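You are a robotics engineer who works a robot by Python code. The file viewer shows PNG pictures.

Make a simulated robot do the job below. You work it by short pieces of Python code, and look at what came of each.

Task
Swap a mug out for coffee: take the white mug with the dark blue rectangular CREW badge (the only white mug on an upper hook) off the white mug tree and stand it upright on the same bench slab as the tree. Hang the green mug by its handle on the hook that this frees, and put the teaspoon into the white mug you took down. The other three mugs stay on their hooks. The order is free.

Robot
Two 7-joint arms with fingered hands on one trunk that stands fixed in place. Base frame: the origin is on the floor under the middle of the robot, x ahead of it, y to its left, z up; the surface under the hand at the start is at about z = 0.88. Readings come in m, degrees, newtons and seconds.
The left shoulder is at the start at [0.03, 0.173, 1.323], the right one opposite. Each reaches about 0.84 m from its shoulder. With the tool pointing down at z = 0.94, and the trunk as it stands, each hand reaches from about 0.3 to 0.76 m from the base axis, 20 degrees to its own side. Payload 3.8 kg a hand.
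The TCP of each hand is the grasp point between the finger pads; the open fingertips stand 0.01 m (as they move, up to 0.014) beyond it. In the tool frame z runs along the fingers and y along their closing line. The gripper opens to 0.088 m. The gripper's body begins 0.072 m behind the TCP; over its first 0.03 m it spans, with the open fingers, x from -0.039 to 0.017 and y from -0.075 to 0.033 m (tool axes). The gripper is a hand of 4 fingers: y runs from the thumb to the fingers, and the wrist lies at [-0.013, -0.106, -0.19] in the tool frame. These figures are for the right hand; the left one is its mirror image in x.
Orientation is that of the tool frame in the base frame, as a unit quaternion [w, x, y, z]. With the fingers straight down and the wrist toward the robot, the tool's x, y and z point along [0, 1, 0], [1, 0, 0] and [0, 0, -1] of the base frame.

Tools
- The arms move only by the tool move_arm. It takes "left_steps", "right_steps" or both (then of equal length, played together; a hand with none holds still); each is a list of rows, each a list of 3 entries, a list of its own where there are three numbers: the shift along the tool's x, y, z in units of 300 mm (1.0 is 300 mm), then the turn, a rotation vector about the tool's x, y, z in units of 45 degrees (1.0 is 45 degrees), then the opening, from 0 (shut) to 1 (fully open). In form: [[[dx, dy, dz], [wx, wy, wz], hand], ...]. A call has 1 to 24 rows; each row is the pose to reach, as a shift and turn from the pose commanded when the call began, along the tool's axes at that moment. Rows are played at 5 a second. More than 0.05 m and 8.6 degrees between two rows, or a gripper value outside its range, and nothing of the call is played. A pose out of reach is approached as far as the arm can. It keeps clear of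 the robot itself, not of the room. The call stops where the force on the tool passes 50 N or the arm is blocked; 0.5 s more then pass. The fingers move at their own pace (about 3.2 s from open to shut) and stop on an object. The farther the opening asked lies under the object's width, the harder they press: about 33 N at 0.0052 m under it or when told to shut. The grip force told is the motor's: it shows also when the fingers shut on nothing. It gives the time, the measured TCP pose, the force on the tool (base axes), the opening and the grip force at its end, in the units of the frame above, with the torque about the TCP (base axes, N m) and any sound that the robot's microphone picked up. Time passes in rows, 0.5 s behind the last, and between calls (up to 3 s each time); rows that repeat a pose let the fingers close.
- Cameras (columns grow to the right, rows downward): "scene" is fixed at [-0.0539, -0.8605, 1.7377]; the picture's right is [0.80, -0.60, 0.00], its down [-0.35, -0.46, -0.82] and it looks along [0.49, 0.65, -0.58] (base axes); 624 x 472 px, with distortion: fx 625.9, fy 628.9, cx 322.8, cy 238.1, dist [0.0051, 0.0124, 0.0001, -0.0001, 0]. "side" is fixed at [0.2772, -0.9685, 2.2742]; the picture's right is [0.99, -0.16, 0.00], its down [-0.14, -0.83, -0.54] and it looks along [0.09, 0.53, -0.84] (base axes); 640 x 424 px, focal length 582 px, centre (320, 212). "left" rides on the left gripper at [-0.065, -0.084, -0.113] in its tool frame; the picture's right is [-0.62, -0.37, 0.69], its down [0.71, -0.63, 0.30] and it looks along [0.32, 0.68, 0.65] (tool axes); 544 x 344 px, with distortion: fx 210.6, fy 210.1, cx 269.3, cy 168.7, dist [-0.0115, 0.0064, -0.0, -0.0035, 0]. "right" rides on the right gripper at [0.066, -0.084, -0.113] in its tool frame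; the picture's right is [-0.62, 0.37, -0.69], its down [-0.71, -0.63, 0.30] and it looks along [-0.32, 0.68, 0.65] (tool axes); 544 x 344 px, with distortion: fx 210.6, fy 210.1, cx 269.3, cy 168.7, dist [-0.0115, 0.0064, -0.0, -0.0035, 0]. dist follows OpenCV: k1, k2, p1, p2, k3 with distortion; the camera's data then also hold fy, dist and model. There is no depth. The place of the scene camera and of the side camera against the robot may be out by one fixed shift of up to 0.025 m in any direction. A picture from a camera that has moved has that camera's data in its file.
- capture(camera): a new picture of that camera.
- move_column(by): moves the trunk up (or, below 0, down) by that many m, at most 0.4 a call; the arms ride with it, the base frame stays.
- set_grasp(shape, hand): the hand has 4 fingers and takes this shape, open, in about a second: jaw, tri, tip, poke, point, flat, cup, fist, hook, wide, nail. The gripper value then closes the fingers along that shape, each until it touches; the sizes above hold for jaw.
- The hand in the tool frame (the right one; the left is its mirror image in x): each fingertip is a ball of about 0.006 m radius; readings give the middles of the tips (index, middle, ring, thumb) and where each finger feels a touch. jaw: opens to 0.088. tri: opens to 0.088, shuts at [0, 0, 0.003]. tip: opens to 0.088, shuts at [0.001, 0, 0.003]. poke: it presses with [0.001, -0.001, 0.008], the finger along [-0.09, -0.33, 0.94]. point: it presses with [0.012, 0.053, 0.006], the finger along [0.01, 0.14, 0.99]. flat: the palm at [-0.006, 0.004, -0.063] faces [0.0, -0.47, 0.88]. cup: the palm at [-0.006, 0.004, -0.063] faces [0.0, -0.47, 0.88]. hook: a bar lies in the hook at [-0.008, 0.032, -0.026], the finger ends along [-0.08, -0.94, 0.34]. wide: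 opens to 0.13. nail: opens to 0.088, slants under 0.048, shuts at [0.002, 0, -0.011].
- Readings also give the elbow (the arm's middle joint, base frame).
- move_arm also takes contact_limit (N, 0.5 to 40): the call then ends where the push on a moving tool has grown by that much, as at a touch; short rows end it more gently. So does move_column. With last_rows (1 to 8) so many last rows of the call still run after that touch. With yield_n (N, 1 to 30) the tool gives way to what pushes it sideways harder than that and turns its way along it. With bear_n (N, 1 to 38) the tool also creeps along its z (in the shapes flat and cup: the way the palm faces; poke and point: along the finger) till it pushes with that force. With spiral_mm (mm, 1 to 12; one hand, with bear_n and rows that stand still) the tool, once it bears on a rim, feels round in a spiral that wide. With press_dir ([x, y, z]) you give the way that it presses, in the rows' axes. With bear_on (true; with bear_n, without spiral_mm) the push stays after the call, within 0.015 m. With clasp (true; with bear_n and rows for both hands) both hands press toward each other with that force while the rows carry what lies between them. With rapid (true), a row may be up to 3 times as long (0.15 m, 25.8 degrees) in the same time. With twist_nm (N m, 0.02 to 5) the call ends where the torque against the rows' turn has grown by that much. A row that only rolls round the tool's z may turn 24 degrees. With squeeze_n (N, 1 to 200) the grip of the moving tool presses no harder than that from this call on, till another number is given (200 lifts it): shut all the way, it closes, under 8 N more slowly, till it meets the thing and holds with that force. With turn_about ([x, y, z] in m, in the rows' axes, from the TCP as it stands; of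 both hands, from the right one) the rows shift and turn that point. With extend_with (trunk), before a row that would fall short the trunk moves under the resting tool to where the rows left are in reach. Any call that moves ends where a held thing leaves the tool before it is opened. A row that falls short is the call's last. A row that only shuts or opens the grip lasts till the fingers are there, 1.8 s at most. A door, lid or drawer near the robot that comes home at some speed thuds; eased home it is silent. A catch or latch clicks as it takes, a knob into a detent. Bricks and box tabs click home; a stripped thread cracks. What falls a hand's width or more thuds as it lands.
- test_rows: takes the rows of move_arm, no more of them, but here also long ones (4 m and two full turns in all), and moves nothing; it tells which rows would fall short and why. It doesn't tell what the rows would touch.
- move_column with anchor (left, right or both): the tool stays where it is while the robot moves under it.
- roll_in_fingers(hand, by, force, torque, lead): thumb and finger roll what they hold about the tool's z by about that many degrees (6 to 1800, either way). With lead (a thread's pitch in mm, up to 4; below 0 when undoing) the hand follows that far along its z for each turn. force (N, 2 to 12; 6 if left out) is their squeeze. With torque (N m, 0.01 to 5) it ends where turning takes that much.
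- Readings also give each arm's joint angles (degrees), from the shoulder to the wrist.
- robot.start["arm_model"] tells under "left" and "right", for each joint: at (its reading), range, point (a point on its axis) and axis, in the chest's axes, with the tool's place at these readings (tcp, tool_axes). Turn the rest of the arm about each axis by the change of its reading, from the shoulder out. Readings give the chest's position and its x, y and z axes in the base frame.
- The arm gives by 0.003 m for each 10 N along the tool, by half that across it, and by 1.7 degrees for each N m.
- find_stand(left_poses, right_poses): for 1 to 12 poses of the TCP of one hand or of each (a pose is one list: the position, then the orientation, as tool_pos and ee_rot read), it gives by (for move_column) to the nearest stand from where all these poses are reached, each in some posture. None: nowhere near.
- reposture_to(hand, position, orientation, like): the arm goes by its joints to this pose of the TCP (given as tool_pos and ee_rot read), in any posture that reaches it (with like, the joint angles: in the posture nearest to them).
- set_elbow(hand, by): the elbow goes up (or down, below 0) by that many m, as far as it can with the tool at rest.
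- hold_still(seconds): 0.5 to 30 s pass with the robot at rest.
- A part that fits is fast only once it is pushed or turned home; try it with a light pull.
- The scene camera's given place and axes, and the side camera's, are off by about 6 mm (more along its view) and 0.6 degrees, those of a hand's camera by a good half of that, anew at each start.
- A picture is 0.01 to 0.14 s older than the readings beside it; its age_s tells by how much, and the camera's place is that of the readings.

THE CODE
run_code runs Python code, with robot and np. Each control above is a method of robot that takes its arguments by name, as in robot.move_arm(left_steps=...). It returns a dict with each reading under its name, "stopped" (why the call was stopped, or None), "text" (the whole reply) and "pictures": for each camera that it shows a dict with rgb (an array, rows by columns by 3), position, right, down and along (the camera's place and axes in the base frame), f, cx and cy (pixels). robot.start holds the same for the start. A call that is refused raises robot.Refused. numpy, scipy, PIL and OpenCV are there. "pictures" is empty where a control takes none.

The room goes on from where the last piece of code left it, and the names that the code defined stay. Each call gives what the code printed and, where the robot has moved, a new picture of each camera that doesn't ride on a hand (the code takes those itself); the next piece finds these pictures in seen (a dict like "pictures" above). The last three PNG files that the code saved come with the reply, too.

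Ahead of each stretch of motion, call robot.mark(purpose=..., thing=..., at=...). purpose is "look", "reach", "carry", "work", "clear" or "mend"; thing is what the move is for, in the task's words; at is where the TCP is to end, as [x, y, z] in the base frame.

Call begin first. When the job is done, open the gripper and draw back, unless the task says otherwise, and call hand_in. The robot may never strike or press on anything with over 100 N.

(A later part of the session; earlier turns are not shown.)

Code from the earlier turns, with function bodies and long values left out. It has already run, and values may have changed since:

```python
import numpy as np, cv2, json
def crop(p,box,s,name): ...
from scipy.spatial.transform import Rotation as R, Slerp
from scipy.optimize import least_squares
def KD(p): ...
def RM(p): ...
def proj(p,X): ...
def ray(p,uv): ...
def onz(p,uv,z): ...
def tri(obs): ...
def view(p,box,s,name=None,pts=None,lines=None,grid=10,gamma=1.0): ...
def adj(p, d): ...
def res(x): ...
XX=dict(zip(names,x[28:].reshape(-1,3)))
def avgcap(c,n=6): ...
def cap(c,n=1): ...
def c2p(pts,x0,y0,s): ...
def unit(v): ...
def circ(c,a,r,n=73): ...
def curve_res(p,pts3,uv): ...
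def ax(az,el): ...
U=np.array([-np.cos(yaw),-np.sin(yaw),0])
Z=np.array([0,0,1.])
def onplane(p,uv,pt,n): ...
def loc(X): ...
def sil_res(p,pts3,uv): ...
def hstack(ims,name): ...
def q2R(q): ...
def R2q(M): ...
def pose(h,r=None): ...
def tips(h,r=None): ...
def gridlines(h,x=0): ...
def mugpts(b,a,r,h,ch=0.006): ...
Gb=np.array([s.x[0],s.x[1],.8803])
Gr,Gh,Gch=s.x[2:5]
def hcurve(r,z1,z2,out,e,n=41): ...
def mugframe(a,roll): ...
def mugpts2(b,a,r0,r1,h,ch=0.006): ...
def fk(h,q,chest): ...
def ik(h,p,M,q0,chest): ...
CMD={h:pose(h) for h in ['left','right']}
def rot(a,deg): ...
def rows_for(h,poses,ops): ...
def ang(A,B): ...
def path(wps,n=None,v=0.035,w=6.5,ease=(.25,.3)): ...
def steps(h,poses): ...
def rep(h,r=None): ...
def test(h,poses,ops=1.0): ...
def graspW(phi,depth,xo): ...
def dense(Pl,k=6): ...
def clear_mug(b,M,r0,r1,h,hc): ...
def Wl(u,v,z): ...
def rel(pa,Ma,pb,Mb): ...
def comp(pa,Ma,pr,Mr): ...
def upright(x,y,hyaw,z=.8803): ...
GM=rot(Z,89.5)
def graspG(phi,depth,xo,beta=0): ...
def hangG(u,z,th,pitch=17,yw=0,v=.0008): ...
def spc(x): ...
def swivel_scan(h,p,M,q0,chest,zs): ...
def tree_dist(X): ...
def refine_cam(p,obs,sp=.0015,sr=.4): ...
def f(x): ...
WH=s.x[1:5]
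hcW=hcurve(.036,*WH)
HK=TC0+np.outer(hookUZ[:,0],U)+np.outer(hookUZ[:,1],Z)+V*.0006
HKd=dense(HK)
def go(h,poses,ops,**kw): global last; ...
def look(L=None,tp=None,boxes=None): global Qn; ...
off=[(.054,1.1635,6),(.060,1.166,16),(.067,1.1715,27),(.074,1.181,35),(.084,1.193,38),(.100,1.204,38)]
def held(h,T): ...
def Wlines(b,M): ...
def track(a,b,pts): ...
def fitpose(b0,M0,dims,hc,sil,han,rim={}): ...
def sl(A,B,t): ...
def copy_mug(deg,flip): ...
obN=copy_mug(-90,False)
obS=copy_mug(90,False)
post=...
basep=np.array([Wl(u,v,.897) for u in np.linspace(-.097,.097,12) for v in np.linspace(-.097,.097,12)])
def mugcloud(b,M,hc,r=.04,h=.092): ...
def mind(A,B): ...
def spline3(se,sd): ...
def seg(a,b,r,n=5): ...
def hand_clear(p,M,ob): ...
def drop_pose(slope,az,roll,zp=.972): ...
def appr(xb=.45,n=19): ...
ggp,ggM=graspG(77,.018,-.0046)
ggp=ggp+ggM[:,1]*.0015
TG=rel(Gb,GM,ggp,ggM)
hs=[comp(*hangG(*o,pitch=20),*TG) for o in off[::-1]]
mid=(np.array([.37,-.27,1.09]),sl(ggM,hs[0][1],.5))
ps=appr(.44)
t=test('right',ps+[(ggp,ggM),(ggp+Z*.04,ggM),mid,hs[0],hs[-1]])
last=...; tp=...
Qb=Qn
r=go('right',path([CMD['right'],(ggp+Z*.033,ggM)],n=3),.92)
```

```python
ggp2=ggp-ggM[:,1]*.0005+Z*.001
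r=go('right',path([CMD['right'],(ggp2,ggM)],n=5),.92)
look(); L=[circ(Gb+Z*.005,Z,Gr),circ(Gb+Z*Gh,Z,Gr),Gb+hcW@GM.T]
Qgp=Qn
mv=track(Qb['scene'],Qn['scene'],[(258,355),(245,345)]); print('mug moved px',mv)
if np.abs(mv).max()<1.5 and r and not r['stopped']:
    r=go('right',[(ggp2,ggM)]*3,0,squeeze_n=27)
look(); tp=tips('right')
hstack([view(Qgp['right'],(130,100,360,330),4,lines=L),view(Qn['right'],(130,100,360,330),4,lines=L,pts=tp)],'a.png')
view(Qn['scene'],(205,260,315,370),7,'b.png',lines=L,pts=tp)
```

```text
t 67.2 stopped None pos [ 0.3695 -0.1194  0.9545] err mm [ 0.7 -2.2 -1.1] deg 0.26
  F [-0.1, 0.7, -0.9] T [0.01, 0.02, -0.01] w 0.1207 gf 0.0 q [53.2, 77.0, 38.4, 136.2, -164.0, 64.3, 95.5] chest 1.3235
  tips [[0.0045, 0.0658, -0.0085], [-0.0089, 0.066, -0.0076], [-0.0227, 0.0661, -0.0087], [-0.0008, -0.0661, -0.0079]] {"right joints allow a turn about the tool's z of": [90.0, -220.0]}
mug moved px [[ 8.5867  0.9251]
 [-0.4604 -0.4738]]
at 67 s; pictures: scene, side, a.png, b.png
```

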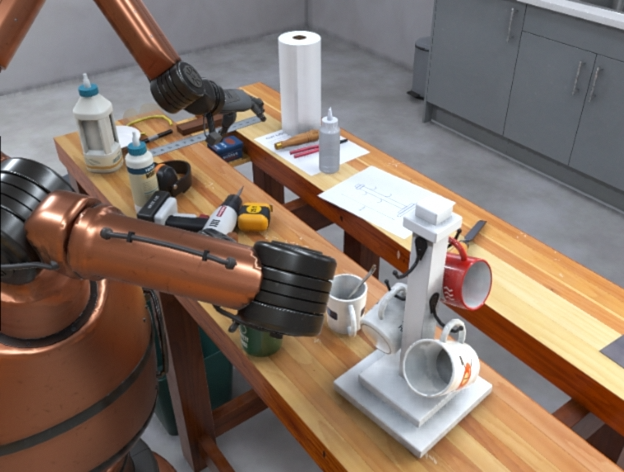

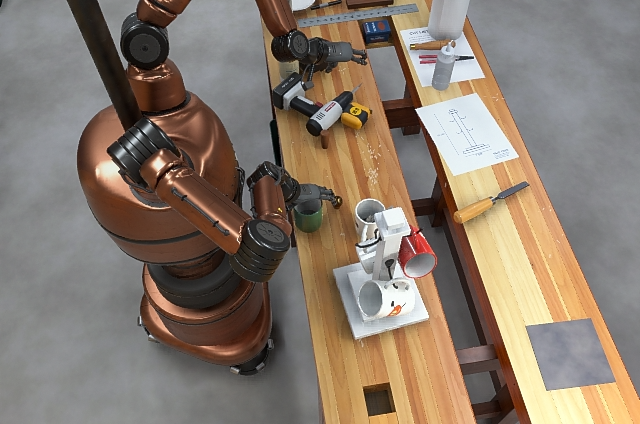

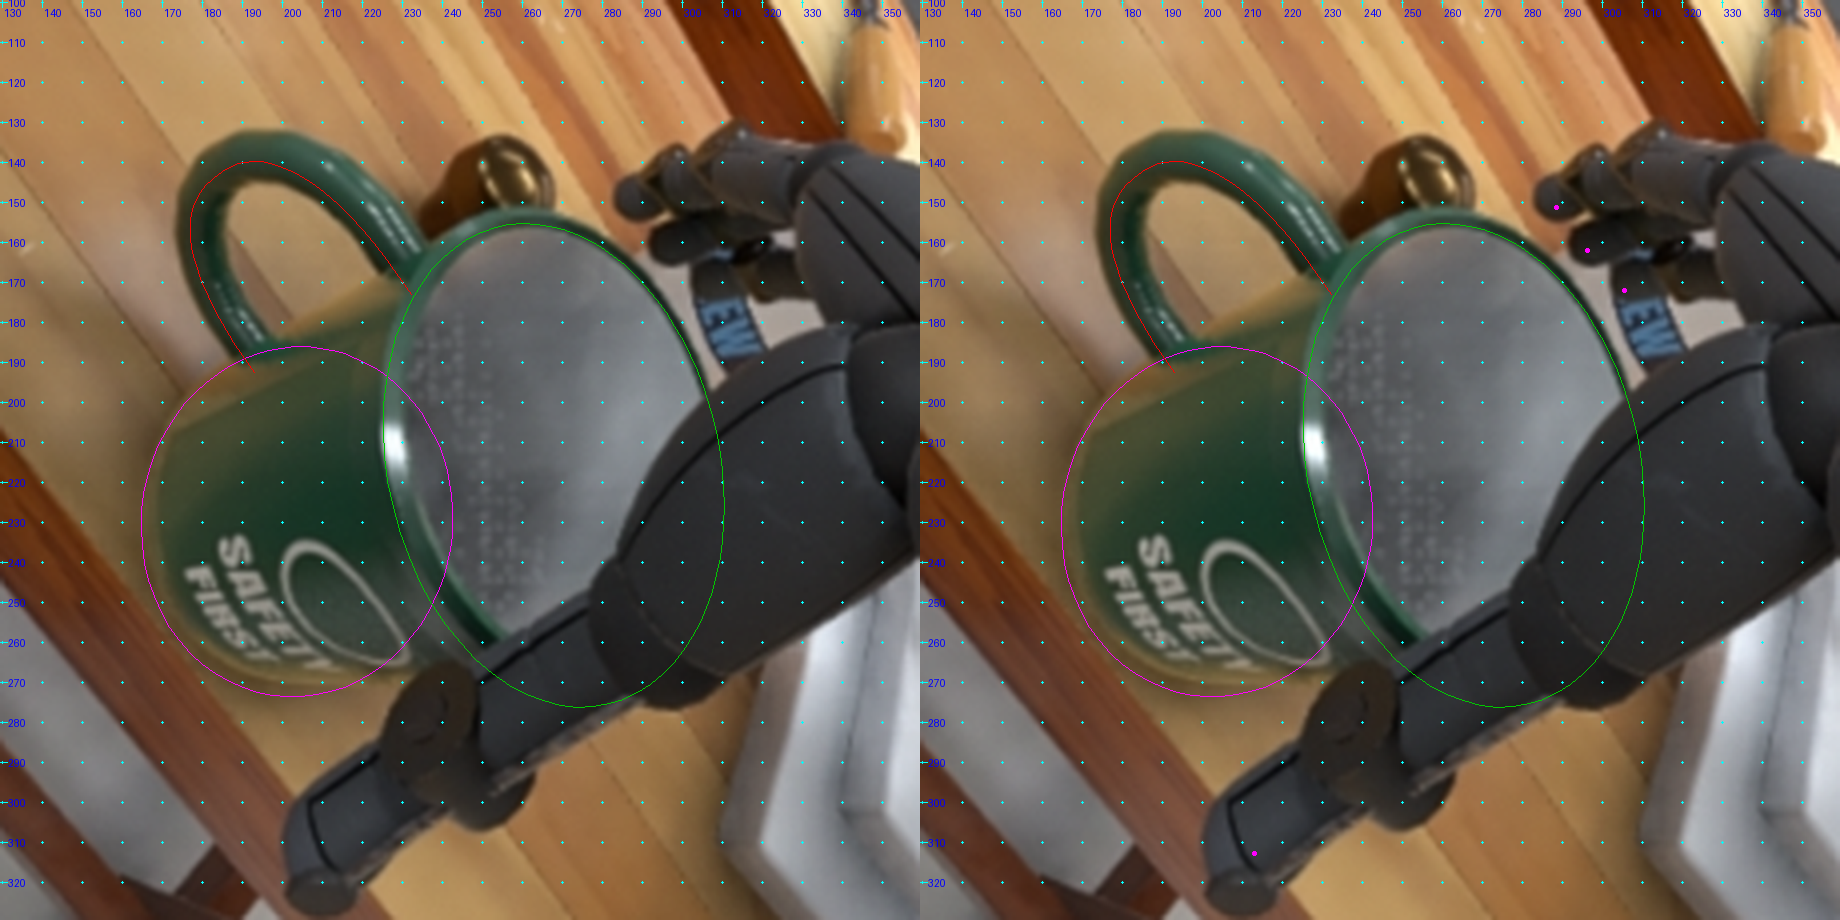

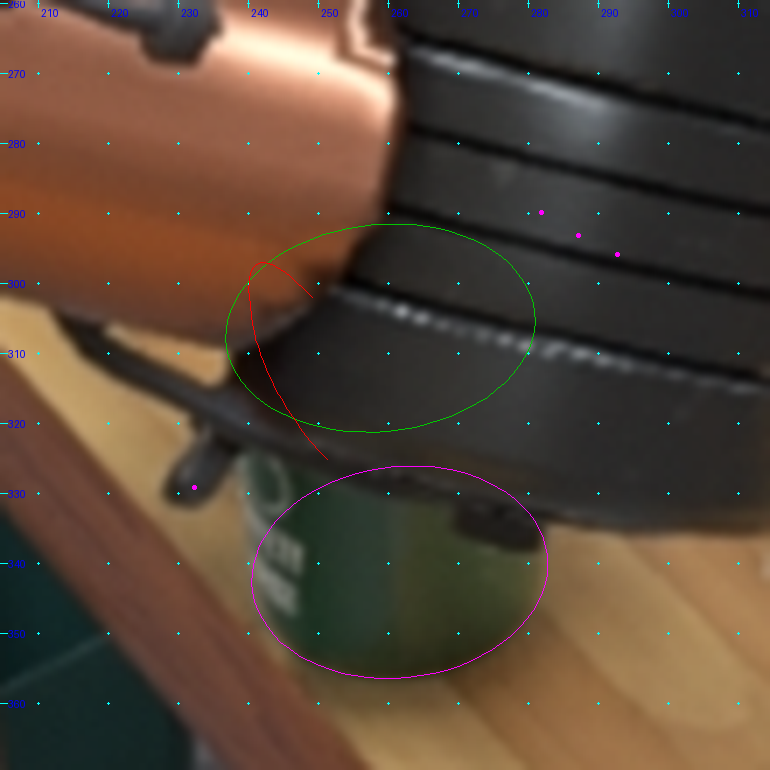

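```python
ggp3=ggp2+ggM[:,0]*.002+ggM[:,1]*.001+Z*.0005
r=go('right',[(ggp3,ggM)]*3,[.8,0,0],squeeze_n=27)
look(); tp=tips('right')
hstack([view(Qgp['right'],(130,100,360,330),4,lines=L),view(Qn['right'],(130,100,360,330),4,lines=L,pts=tp)],'a.png')
```

```text
t 69.7 stopped None pos [ 0.369  -0.1148  0.9569] err mm [-0.3  0.3  0.8] deg 0.34
  F [-2.1, 1.4, 1.7] T [0.0, -0.03, 0.01] w 0.0798 gf 26.9 q [52.8, 77.3, 38.5, 136.3, -163.9, 64.9, 95.7] chest 1.3235
  tips [[0.0048, 0.0391, 0.003], [-0.01, 0.0392, 0.003], [-0.0241, 0.0376, 0.0002], [0.0011, -0.0459, 0.002]] {'left_mean force': [-0.21, -0.09, -0.06], 'right_mean force': [-1.37, 0.07, 1.26], 'right_touch': [[0.0054, 0.0358, 0.0028], [-0.0086, 0.0366, 0.0023], [-0.0217, 0.0345, -0.0004], [0.0016, -0.0395, -0.0159]], "right joints allow a turn about the tool's z of": [90.0, -220.0]}
at 70 s; pictures: scene, side, a.png
```

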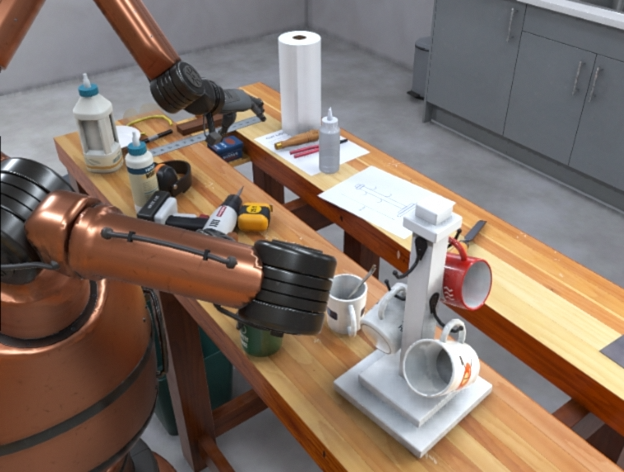

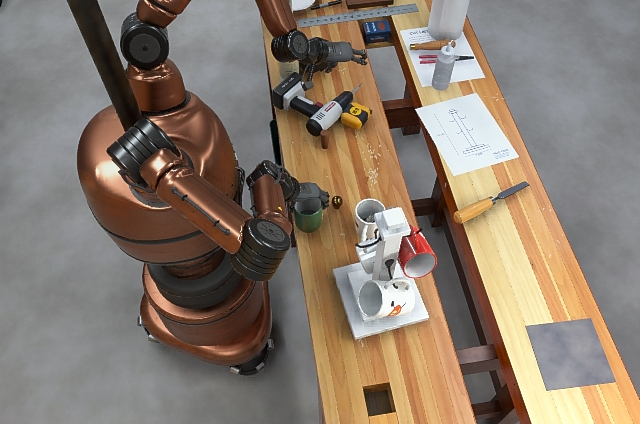

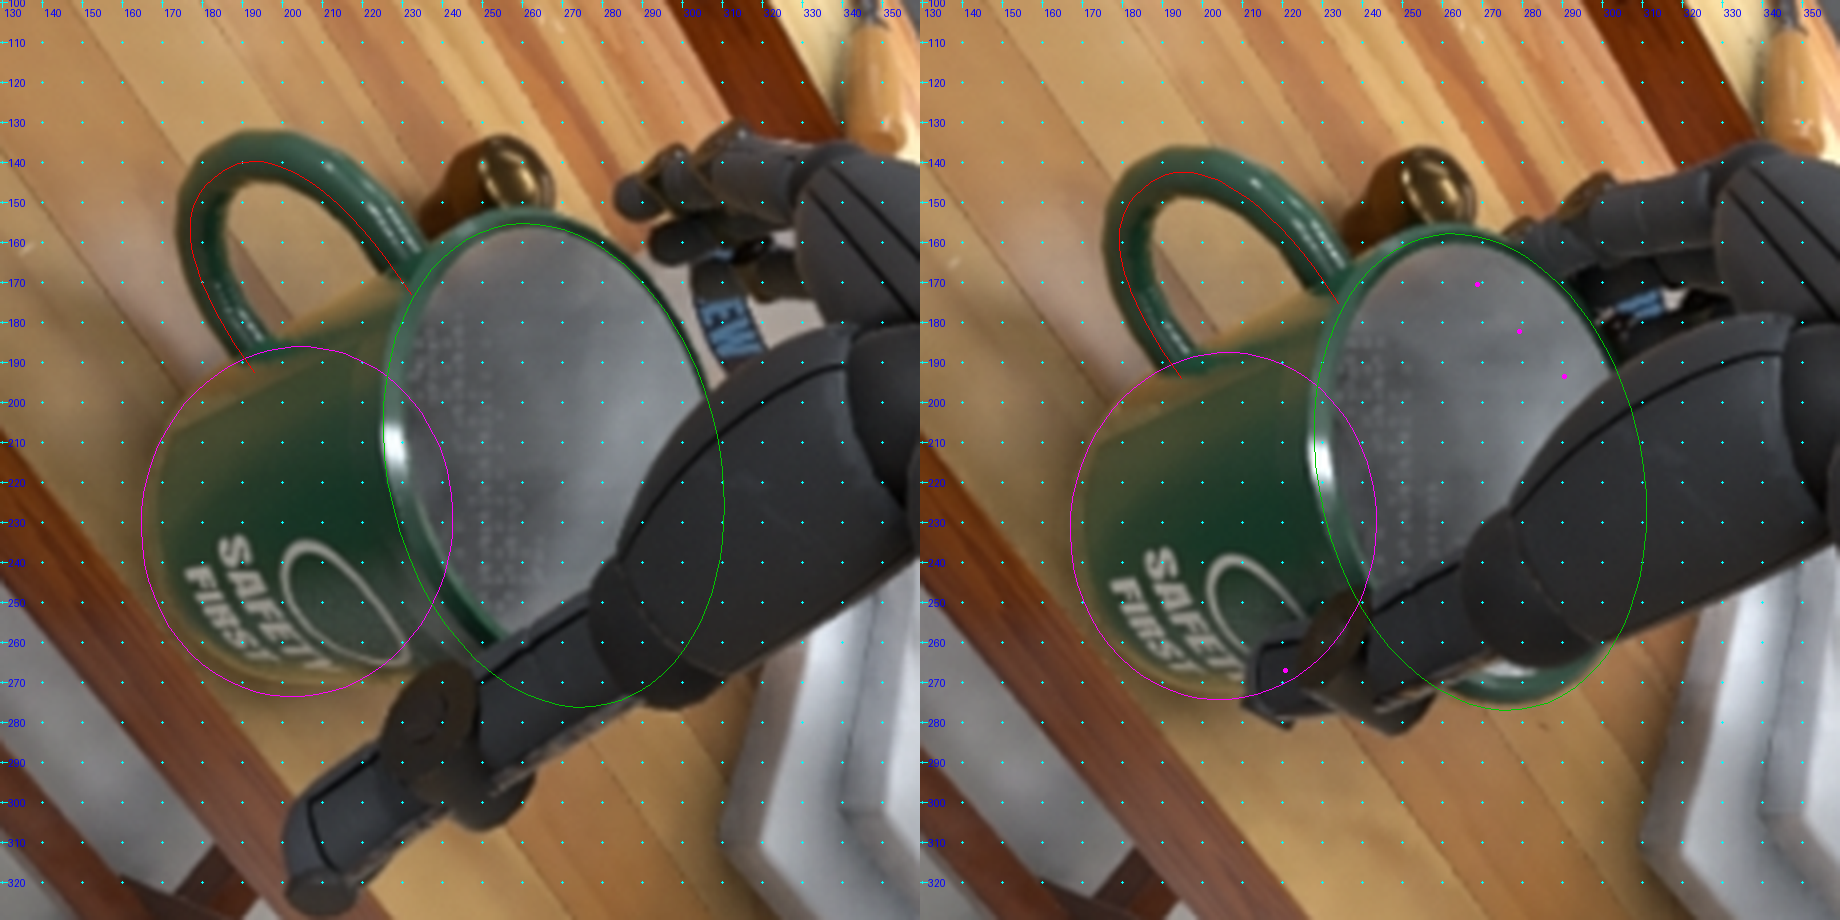

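```python
Qgg=Qn
TG=rel(Gb,GM,*pose('right')); print(TG)
HcG=np.array([.054,0,.050])
preH=comp(*hangG(.108,1.208,38,pitch=17),*TG); endH=comp(*hangG(.054,1.163,9,pitch=17),*TG)
pc,Mc=CMD['right']; print(preH[0],ang(Mc,preH[1]))
ch=np.array(last['chest position'])
def carryG(fr,xm,zm,n=24):
    return path([(pc,Mc),(pc+np.array([.002,-.006,.03]),sl(Mc,preH[1],.02)),(np.array([xm,-.26,zm]),sl(Mc,preH[1],fr)),(preH[0]+np.array([-.012,.03,-.003]),sl(Mc,preH[1],.95)),preH],n=n,ease=(.2,.25))
for fr,xm,zm in [(.3,.375,1.09),(.5,.375,1.09),(.65,.375,1.09),(.5,.375,1.05),(.5,.385,1.13)]:
    ps=carryG(fr,xm,zm); q=np.array(last['right_joint angles']); qs=[]; cl=[]
    for p,M in ps:
        q,e=ik('right',p,M,q,ch); qs.append(q); Mm=M@TG[1].T; c_=mugcloud(p-Mm@TG[0],Mm,hcW)
        cl.append([mind(c_,o) for o in (HKd,obN,obS,post,basep)]+[mind(p+np.array([[0,.05,0],[0,.06,-.03]])@M.T,HKd)])
    qs=np.array(qs); print(fr,xm,zm,steps('right',ps),'q6min',qs[:,5].min().round(),'q4max',qs[:,3].max().round(),'max dq',np.abs(np.diff(qs,axis=0)).max().round(),'end',qs[-1].round(),np.min(cl,0))
    test('right',ps[:23]+[endH],0)
```

```text
(array([ 0.0071, -0.0001,  0.0766]), array([[ 0.9744,  0.225 , -0.0037],
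       [ 0.225 , -0.9744, -0.0047],
       [-0.0047,  0.0038, -1.    ]]))
[ 0.3895 -0.4273  1.1787] 78.89876797639845
0.3 0.375 1.09 (24, np.float64(0.03), np.float64(5.42)) q6min -88.0 q4max 141.0 max dq 14.0 end [  59.   48.    7.   68. -147.  -88.  148.] [0.028 0.067 0.111 0.067 0.1   0.015]
every row is in reach
right fingertips at the last pose, as now bent (base frame): [[0.498, -0.408, 1.133], [0.5, -0.412, 1.119], [0.499, -0.42, 1.106], [0.415, -0.425, 1.124]]
0.5 0.375 1.09 (24, np.float64(0.0217), np.float64(5.23)) q6min -89.0 q4max 140.0 max dq 14.0 end [  59.   48.    7.   68. -146.  -89.  148.] [0.028 0.074 0.111 0.067 0.108 0.019]
every row is in reach
right fingertips at the last pose, as now bent (base frame): [[0.498, -0.408, 1.133], [0.5, -0.412, 1.119], [0.499, -0.42, 1.106], [0.415, -0.425, 1.124]]
0.65 0.375 1.09 (24, np.float64(0.0274), np.float64(5.69)) q6min -89.0 q4max 140.0 max dq 13.0 end [  59.   48.    7.   68. -146.  -89.  148.] [0.029 0.073 0.111 0.067 0.119 0.018]
every row is in reach
right fingertips at the last pose, as now bent (base frame): [[0.498, -0.408, 1.133], [0.5, -0.412, 1.119], [0.499, -0.42, 1.106], [0.415, -0.425, 1.124]]
0.5 0.375 1.05 (24, np.float64(0.0257), np.float64(5.23)) q6min -88.0 q4max 140.0 max dq 13.0 end [  59.   48.    7.   68. -147.  -88.  148.] [0.029 0.053 0.099 0.067 0.083 0.021]
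every row is in reach
right fingertips at the last pose, as now bent (base frame): [[0.498, -0.408, 1.133], [0.5, -0.412, 1.119], [0.499, -0.42, 1.106], [0.415, -0.425, 1.124]]
0.5 0.385 1.13 (24, np.float64(0.0256), np.float64(5.23)) q6min -89.0 q4max 141.0 max dq 16.0 end [  57.   48.    5.   68. -145.  -89.  147.] [0.027 0.088 0.111 0.067 0.123 0.013]
every row is in reach
right fingertips at the last pose, as now bent (base frame): [[0.498, -0.408, 1.133], [0.5, -0.412, 1.119], [0.499, -0.42, 1.106], [0.415, -0.425, 1.124]]
at 70 s; pictures: scene, side
```

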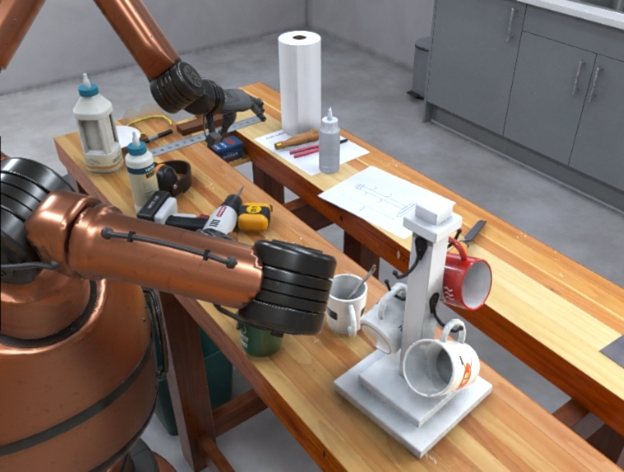

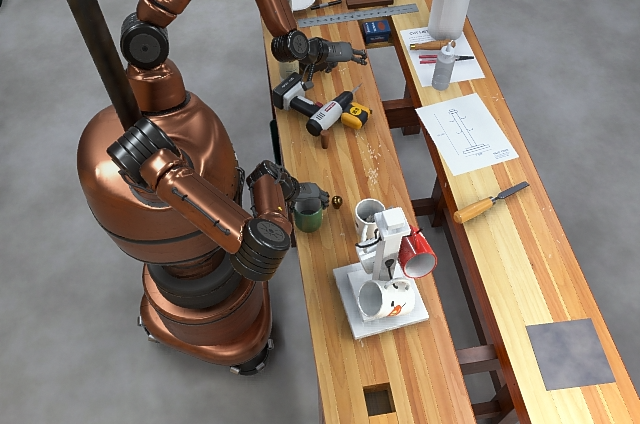

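```python
def carryG(fr,xm,zm,yw,n=24):
    return path([(pc,Mc),(pc+np.array([.002,-.006,.03]),sl(Mc,preH[1],.02)),(np.array([xm,-.26,zm]),rot(Z,yw)@sl(Mc,preH[1],fr)),(preH[0]+np.array([-.022,.03,-.018]),sl(Mc,preH[1],.93)),preH],n=n,ease=(.2,.2))
def ike(h,p,M,q0,ze):
    def f(q_):
        a,B,pts=fk(h,q_,ch); return np.r_[(a-p)*1000,np.degrees(R.from_matrix(B@M.T).as_rotvec())*3,(pts[3][2]-ze)*100]
    return least_squares(f,q0).x
for fr,xm,zm,yw in [(.35,.372,1.07,0),(.5,.372,1.07,0),(.65,.372,1.07,0),(.5,.372,1.07,20),(.5,.372,1.07,-20)]:
    ps=carryG(fr,xm,zm,yw); cl=[]
    for p,M in ps:
        Mm=M@TG[1].T; c_=mugcloud(p-Mm@TG[0],Mm,hcW)
        cl.append([mind(c_,o) for o in (HKd,obN,obS,post,basep)]+[mind(p+np.array([[0,.04,0],[0,.042,-.03],[0,.033,-.06]])@M.T,HKd)])
    print(fr,yw,steps('right',ps),np.min(cl,0))
    for ze in [1.28,1.36]:
        q=np.array(last['right_joint angles']); qs=[]
        for p,M in ps: q=ike('right',p,M,q,ze); qs.append(q)
        qs=np.array(qs); print('   ',ze,'q6min',np.abs(qs[:,5]).min().round(),'max dq',np.abs(np.diff(qs,axis=0)).max().round(),qs[::3,4].round(),'end',qs[-1].round())
```

```text
0.35 0 (24, np.float64(0.0274), np.float64(4.76)) [0.032 0.064 0.101 0.067 0.089 0.038]
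    1.28 q6min 48.0 max dq 12.0 [-163. -153. -128.  -94.  -70.  -53.  -41.  -34.] end [ 88.  78.  89.  68. -34.  88.  10.]
    1.36 q6min 32.0 max dq 17.0 [-167. -158. -134.  -87.  -53.  -32.  -18.   -8.] end [82. 61. 58. 68. -4. 82. -8.]
0.5 0 (24, np.float64(0.0211), np.float64(5.09)) [0.032 0.066 0.101 0.067 0.098 0.04 ]
    1.28 q6min 45.0 max dq 12.0 [-163. -154. -135. -102.  -72.  -53.  -40.  -34.] end [ 88.  78.  89.  68. -34.  88.  10.]
    1.36 q6min 28.0 max dq 18.0 [-167. -159. -142. -100.  -54.  -31.  -17.   -8.] end [82. 61. 58. 68. -4. 82. -8.]
0.65 0 (24, np.float64(0.0272), np.float64(5.67)) [0.032 0.064 0.101 0.067 0.111 0.043]
    1.28 q6min 41.0 max dq 12.0 [-163. -154. -135. -104.  -70.  -51.  -40.  -35.] end [ 88.  78.  89.  68. -34.  88.  10.]
    1.36 q6min 23.0 max dq 21.0 [-167. -159. -143. -103.  -47.  -27.  -17.   -8.] end [82. 61. 58. 68. -4. 82. -8.]
0.5 20 (24, np.float64(0.0221), np.float64(5.82)) [0.032 0.062 0.099 0.067 0.097 0.036]
    1.28 q6min 49.0 max dq 16.0 [-163. -152. -117.  -75.  -55.  -46.  -40.  -35.] end [ 88.  78.  89.  68. -34.  88.  10.]
    1.36 q6min 32.0 max dq 23.0 [-167. -158. -121.  -59.  -35.  -25.  -17.   -8.] end [82. 61. 58. 68. -4. 82. -8.]
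0.5 -20 (24, np.float64(0.0233), np.float64(5.96)) [0.032 0.066 0.102 0.067 0.097 0.045]
    1.28 q6min 42.0 max dq 14.0 [-163. -154. -144. -130. -104.  -65.  -42.  -34.] end [ 88.  78.  89.  68. -34.  88.  10.]
    1.36 q6min 25.0 max dq 22.0 [-167. -159. -151. -138. -104.  -45.  -20.   -8.] end [82. 61. 58. 68. -4. 82. -8.]
at 70 s; pictures: none, as the robot has not moved
```

```python
ps=carryG(.43,.372,1.07,3)
t=test('right',ps[:23]+[endH],0)
robot.mark(purpose='carry',thing='green mug',at=endH[0].tolist())
r=go('right',ps,0)
def Glines(b,M): return [circ(b+M[:,2]*.006,M[:,2],.0385),circ(b+M[:,2]*Gh,M[:,2],Gr),b+hcG@M.T,HK]
hcG=hcW.copy()
look(); tp=tips('right'); L=Glines(*held('right',TG))
view(Qn['right'],(130,50,360,300),5,'a.png',lines=L,pts=tp)
hstack([view(Qn['scene'],(310,220,450,360),6,lines=L,pts=tp),view(Qn['side'],(300,205,400,305),8,lines=L,pts=tp)],'b.png')
print(track(Qgg['right'],Qn['right'],[(191,243),(208,242),(183,250)]))
```

```text
every row is in reach
right fingertips at the last pose, as now bent (base frame): [[0.498, -0.408, 1.133], [0.5, -0.412, 1.119], [0.499, -0.42, 1.106], [0.415, -0.425, 1.124]]
t 75.6 stopped None pos [ 0.3893 -0.4273  1.1783] err mm [-0.2 -0.  -0.4] deg 0.17
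  F [-0.3, 0.7, -2.8] T [-0.1, -0.05, -0.04] w 0.0803 gf 27.5 q [52.6, 47.9, -4.1, 67.7, -139.5, -91.4, 143.9] chest 1.3242
  tips [[0.0034, 0.0386, 0.0027], [-0.01, 0.0392, 0.003], [-0.0227, 0.0373, -0.0001], [-0.0002, -0.0458, 0.0021]] {'right_touch': [[0.0041, 0.0359, 0.0033], [-0.0096, 0.0367, 0.0034], [-0.022, 0.0353, -0.0005], [-0.0001, -0.0402, -0.0162]], "right joints allow a turn about the tool's z of": [30.0, -60.0]}
[[2.6798 3.0805]
 [1.8801 2.6134]
 [3.1426 3.6625]]
at 76 s; pictures: scene, side, a.png, b.png
```

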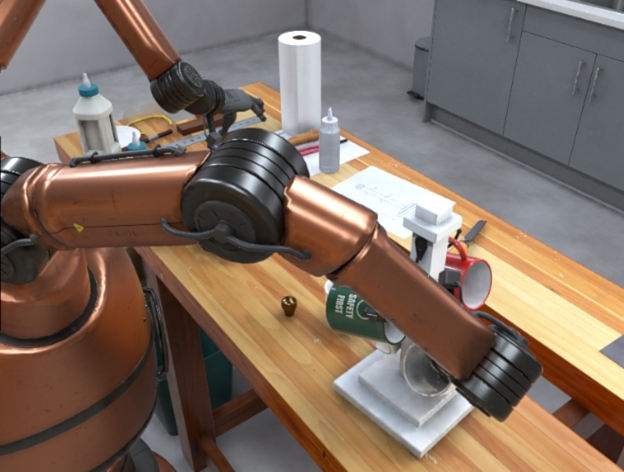

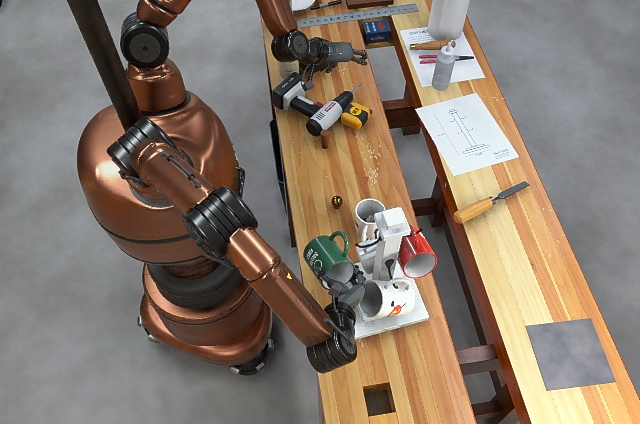

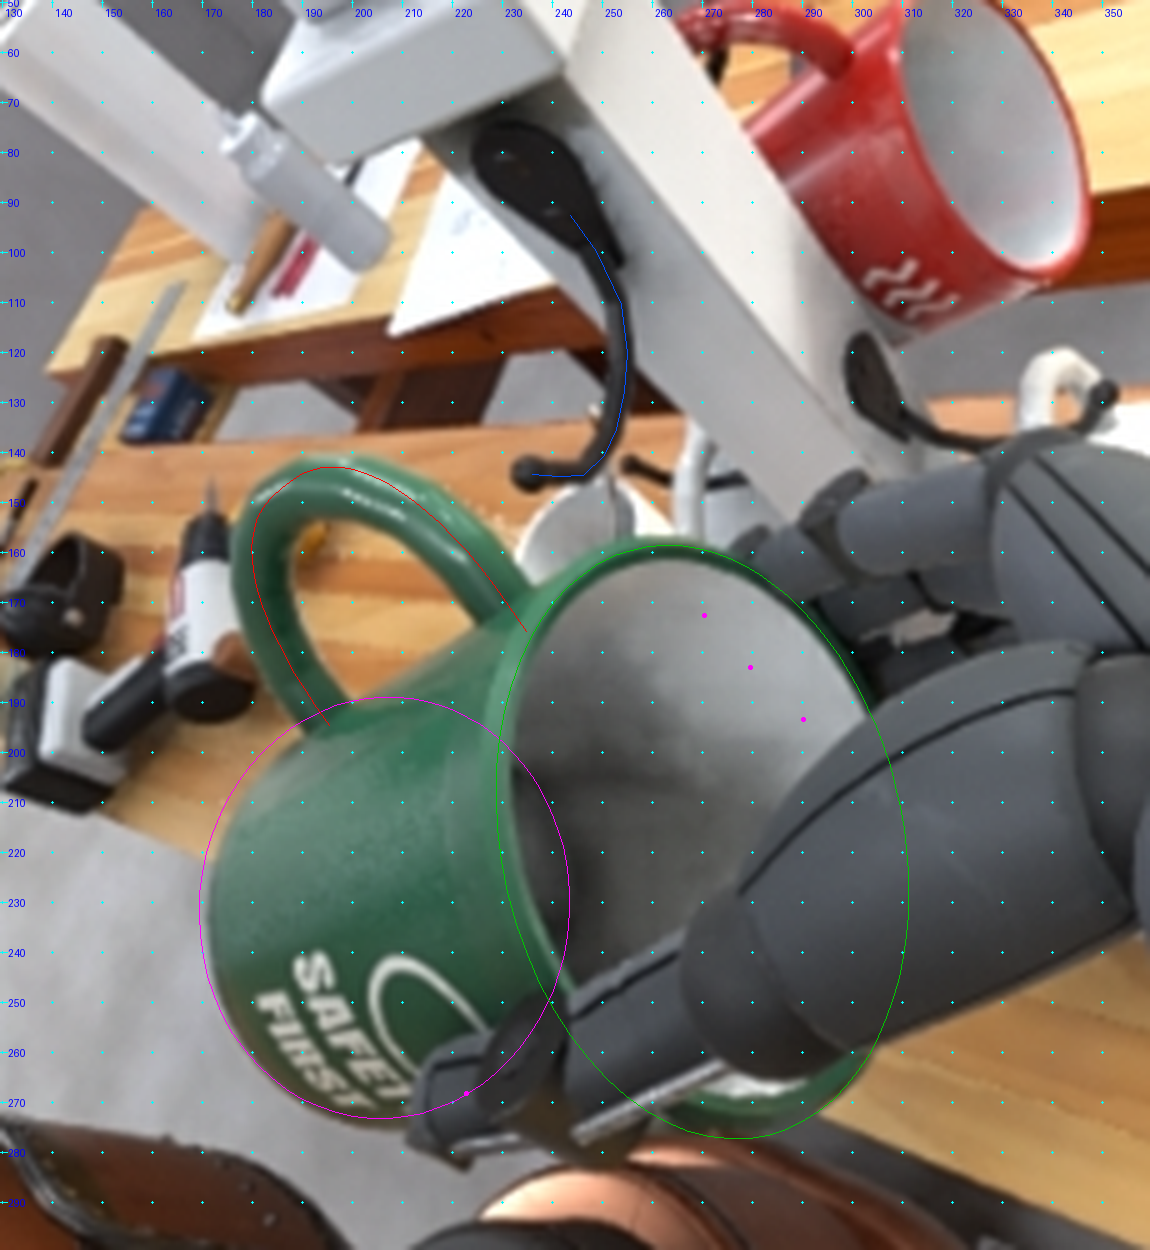

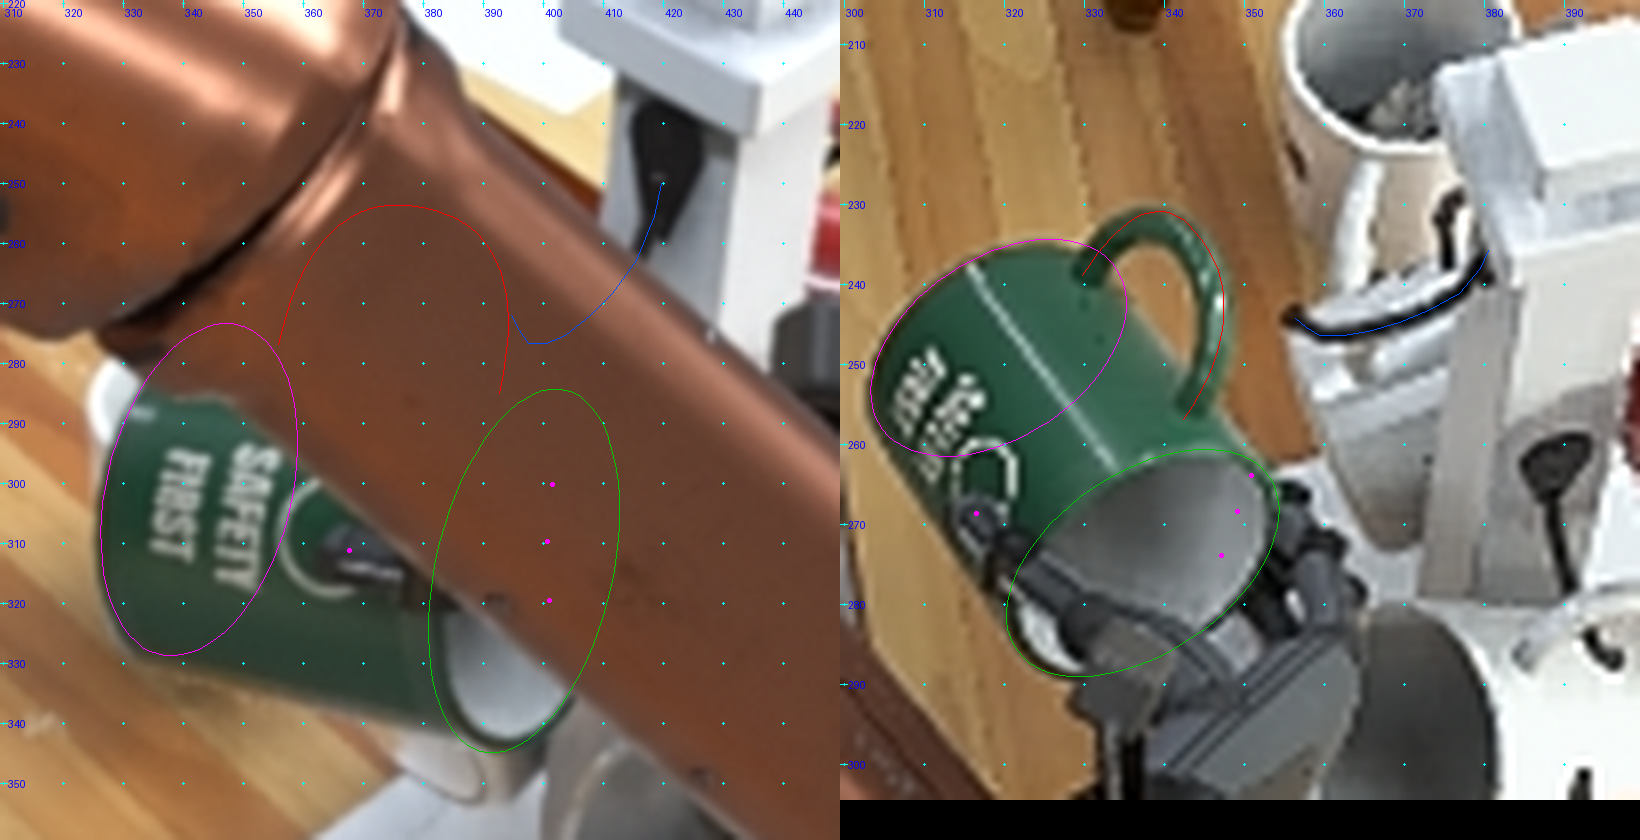

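```python
Rc=refine_cam(Qn['right'],list(zip([XX['tip'],XX['tipN'],XX['tipS'],XX['paperA']],c2p([(528,474),(630,465),(1105,393),(387,336)],130,50,5))))
sil=[(Rc,c2p([(207,900),(225,1010),(290,1095),(380,1130),(235,820),(300,745),(420,660),(660,537),(580,565),(780,585),(850,680),(740,1135)],130,50,5)),
(Qn['side'],c2p([(868-840,400),(890-840,320),(960-840,265),(1040-840,245),(920-840,490),(1200-840,385),(1278-840,520),(1060-840,678)],300,205,8)),
(Qn['scene'],c2p([(98,530),(112,430),(112,620),(160,660),(300,700),(490,752),(560,715)],310,220,6))]
han=[(Rc,c2p([(330,715),(280,645),(260,565),(280,505),(335,485),(400,505),(460,550),(505,605)],130,50,5)),
(Qn['side'],c2p([(1088-840,272),(1115-840,235),(1152-840,222),(1192-840,255),(1215-840,315),(1210-840,370),(1190-840,408)],300,205,8))]
rim=[(Rc,c2p([(520,650),(500,770),(520,900)],130,50,5))]
b,M=fitpose(*held('right',TG),(.0385,Gr,Gh,.005),hcG,sil,han,rim)
s=least_squares(lambda x:sum([curve_res(p,b+hcurve(.036,*x)@M.T,uv) for p,uv in han],[]),WH,x_scale=[.01,.01,.01,.1]); print(s.x,np.round(s.fun,1)); hcG=hcurve(.036,*s.x)
TG=rel(b,M,*pose('right')); HcG=np.array([.0532,0,.049]); print(TG,loc(b+M@HcG),M[:,2])
on=[(.098,1.203,38),(.084,1.193,38),(.074,1.181,35),(.067,1.1712,27),(.060,1.1655,17),(.054,1.162,9)]
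gm=[hangG(*o,pitch=17) for o in on]
for bi,Mi in path([(b,M)]+gm,n=14):
    p,Mt=comp(bi,Mi,*TG); fing=p+np.array([[x,y,z] for x in (.005,-.01,-.024) for y,z in ((.039,.003),(.042,-.015),(.042,-.03),(.033,-.06))])@Mt.T; l=loc(fing)
    print(loc(bi+Mi@HcG),clear_mug(bi,Mi,.0385,Gr,Gh,hcG),'fingers: hook',mind(fing,HKd),'S mug',mind(fing,obS),'post',np.hypot(np.maximum(abs(l[:,0])-.019,0),np.maximum(abs(l[:,1])-.021,0)).min().round(3),'mug-S',mind(mugcloud(bi,Mi,hcG),obS))
onp=[comp(bi,Mi,*TG) for bi,Mi in gm]
pe,Me=onp[-1]
test('right',path([CMD['right']]+onp,n=14)+[(pe-Z*.008,Me),(pe-Me[:,2]*.04,Me),(pe-Me[:,2]*.045+Z*.05+U*.04,Me),(np.array([.37,-.48,1.28]),Me)],0)
```

```text
cam [ 0.0003  0.0006 -0.0004] [-0.0531 -0.0374 -0.2282] [-0.2  0.1  0.3 -0.5  0.2  0.4 -0.3 -0. ]
[-0.0015 -0.0029 -0.0021] [-2.4294  0.157   1.2758] [ 1.   0.5  0.1 -0.1 -0.1 -0.5  1.   1.3 -0.1  1.2 -0.9  0.4  0.1  0.7  0.1  0.  -0.9  0.3  0.2  0.1 -0.4  0.7  0.  -1.3 -0.6  0.3  0.1  1.3  0.   0.8  0.8
  2.2  1.2  0.   0.   0.3  0.   0.9  1.6  0.7  0.2  0.   1.1  0.3  0.6 -0.1  0.   0. ]
[0.0181 0.0762 0.0355 0.8803] [1.1 0.6 0.4 0.6 0.5 0.2 0.4 0.1 0.1 0.3 0.2 1.2 0.4 0.3 0. ]
(array([ 0.0071, -0.0006,  0.0752]), array([[ 0.9713,  0.2341,  0.0429],
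       [ 0.2343, -0.9722,  0.0011],
       [ 0.042 ,  0.009 , -0.9991]])) [0.1097 0.002  1.2055] [ 0.3112 -0.9115  0.2689]
[0.1067 0.0015 1.205 ] [36.3 26.4 77.8] fingers: hook 0.04 S mug 0.103 post 0.072 mug-S 0.109
[0.0998 0.0008 1.2034] [31.8 20.4 71.3] fingers: hook 0.038 S mug 0.097 post 0.066 mug-S 0.103
[0.088  0.0008 1.1966] [22.1 12.4 59.7] fingers: hook 0.036 S mug 0.086 post 0.055 mug-S 0.091
[0.0765 0.0008 1.1843] [11.6  8.3 47.4] fingers: hook 0.039 S mug 0.07 post 0.043 mug-S 0.074
[0.0711 0.0008 1.1773] [ 9.   7.9 40.2] fingers: hook 0.042 S mug 0.062 post 0.035 mug-S 0.063
[0.0687 0.0008 1.1733] [ 8.3  8.9 35.3] fingers: hook 0.044 S mug 0.057 post 0.031 mug-S 0.056
[0.0664 0.0008 1.1706] [ 8.4  9.8 30.6] fingers: hook 0.045 S mug 0.052 post 0.026 mug-S 0.05
[0.064  0.0008 1.1685] [ 8.9 10.2 25.8] fingers: hook 0.046 S mug 0.048 post 0.022 mug-S 0.045
[0.0618 0.0008 1.1667] [ 9.3 10.5 21.2] fingers: hook 0.046 S mug 0.044 post 0.019 mug-S 0.04
[0.0594 0.0008 1.1651] [ 9.8 11.  16.4] fingers: hook 0.047 S mug 0.039 post 0.015 mug-S 0.036
[0.0572 0.0008 1.1638] [ 9.9 11.8 11.7] fingers: hook 0.048 S mug 0.035 post 0.013 mug-S 0.033
[0.0556 0.0008 1.1628] [ 9.3 12.5  8.1] fingers: hook 0.048 S mug 0.032 post 0.011 mug-S 0.031
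[0.0545 0.0008 1.1622] [ 9.  12.8  5.8] fingers: hook 0.049 S mug 0.031 post 0.011 mug-S 0.029
[0.054  0.0008 1.162 ] [ 8.8 13.   4.8] fingers: hook 0.049 S mug 0.03 post 0.01 mug-S 0.029
every row is in reach
right fingertips at the last pose, as now bent (base frame): [[0.408, -0.469, 1.286], [0.41, -0.472, 1.273], [0.41, -0.479, 1.261], [0.325, -0.486, 1.276]]
at 76 s; pictures: scene, side
```

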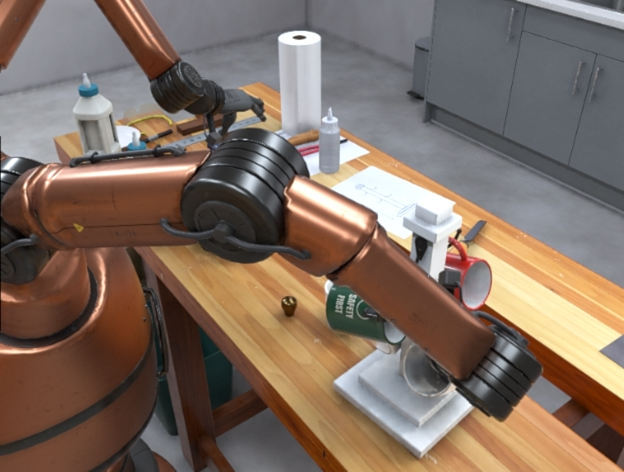

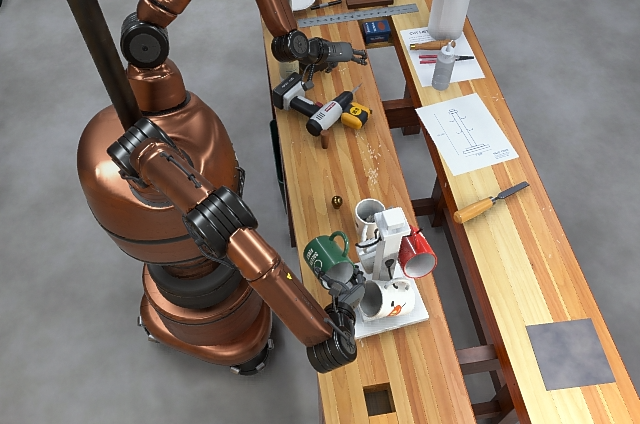

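```python
gm=[hangG(*o,pitch=17,v=v) for o,v in zip(on,[.001,.001,.001,.0015,.002,.003])]
onp=[comp(bi,Mi,*TG) for bi,Mi in gm]
robot.mark(purpose='carry',thing='green mug',at=(onp[-1][0]-Z*.008).tolist())
ps=path([CMD['right']]+onp,n=14); print(steps('right',ps))
r=go('right',ps,0,contact_limit=5)
look(); tp=tips('right'); L=Glines(*held('right',TG)); b,M=held('right',TG); print(loc(b+M@HcG))
hstack([view(Qn['right'],(150,50,360,290),4),view(Qn['right'],(150,50,360,290),4,lines=L,pts=tp)],'a.png')
hstack([view(Qn['scene'],(330,220,470,360),6,lines=L,pts=tp),view(Qn['side'],(320,205,420,305),8,lines=L,pts=tp)],'b.png')
```

```text
(14, np.float64(0.0186), np.float64(3.35))
t 79.9 stopped None pos [ 0.4602 -0.4172  1.1262] err mm [-0.1 -0.8  0.2] deg 0.15
  F [-0.1, 0.5, -3.3] T [-0.1, -0.03, -0.01] w 0.0795 gf 26.6 q [55.8, 67.6, 6.3, 48.2, -128.3, -94.0, 126.4] chest 1.3236
  tips [[0.0043, 0.0379, 0.0028], [-0.01, 0.0392, 0.003], [-0.0238, 0.0382, 0.0005], [-0.001, -0.0476, 0.0018]] {'right_touch': [[0.003, 0.0355, 0.0031], [-0.009, 0.0365, 0.0029], [-0.0225, 0.0349, -0.0005], [-0.0009, -0.0413, -0.0155]], "right joints allow a turn about the tool's z of": [60.0, -20.0]}
[0.0542 0.0022 1.1622]
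at 80 s; pictures: scene, side, a.png, b.png
```

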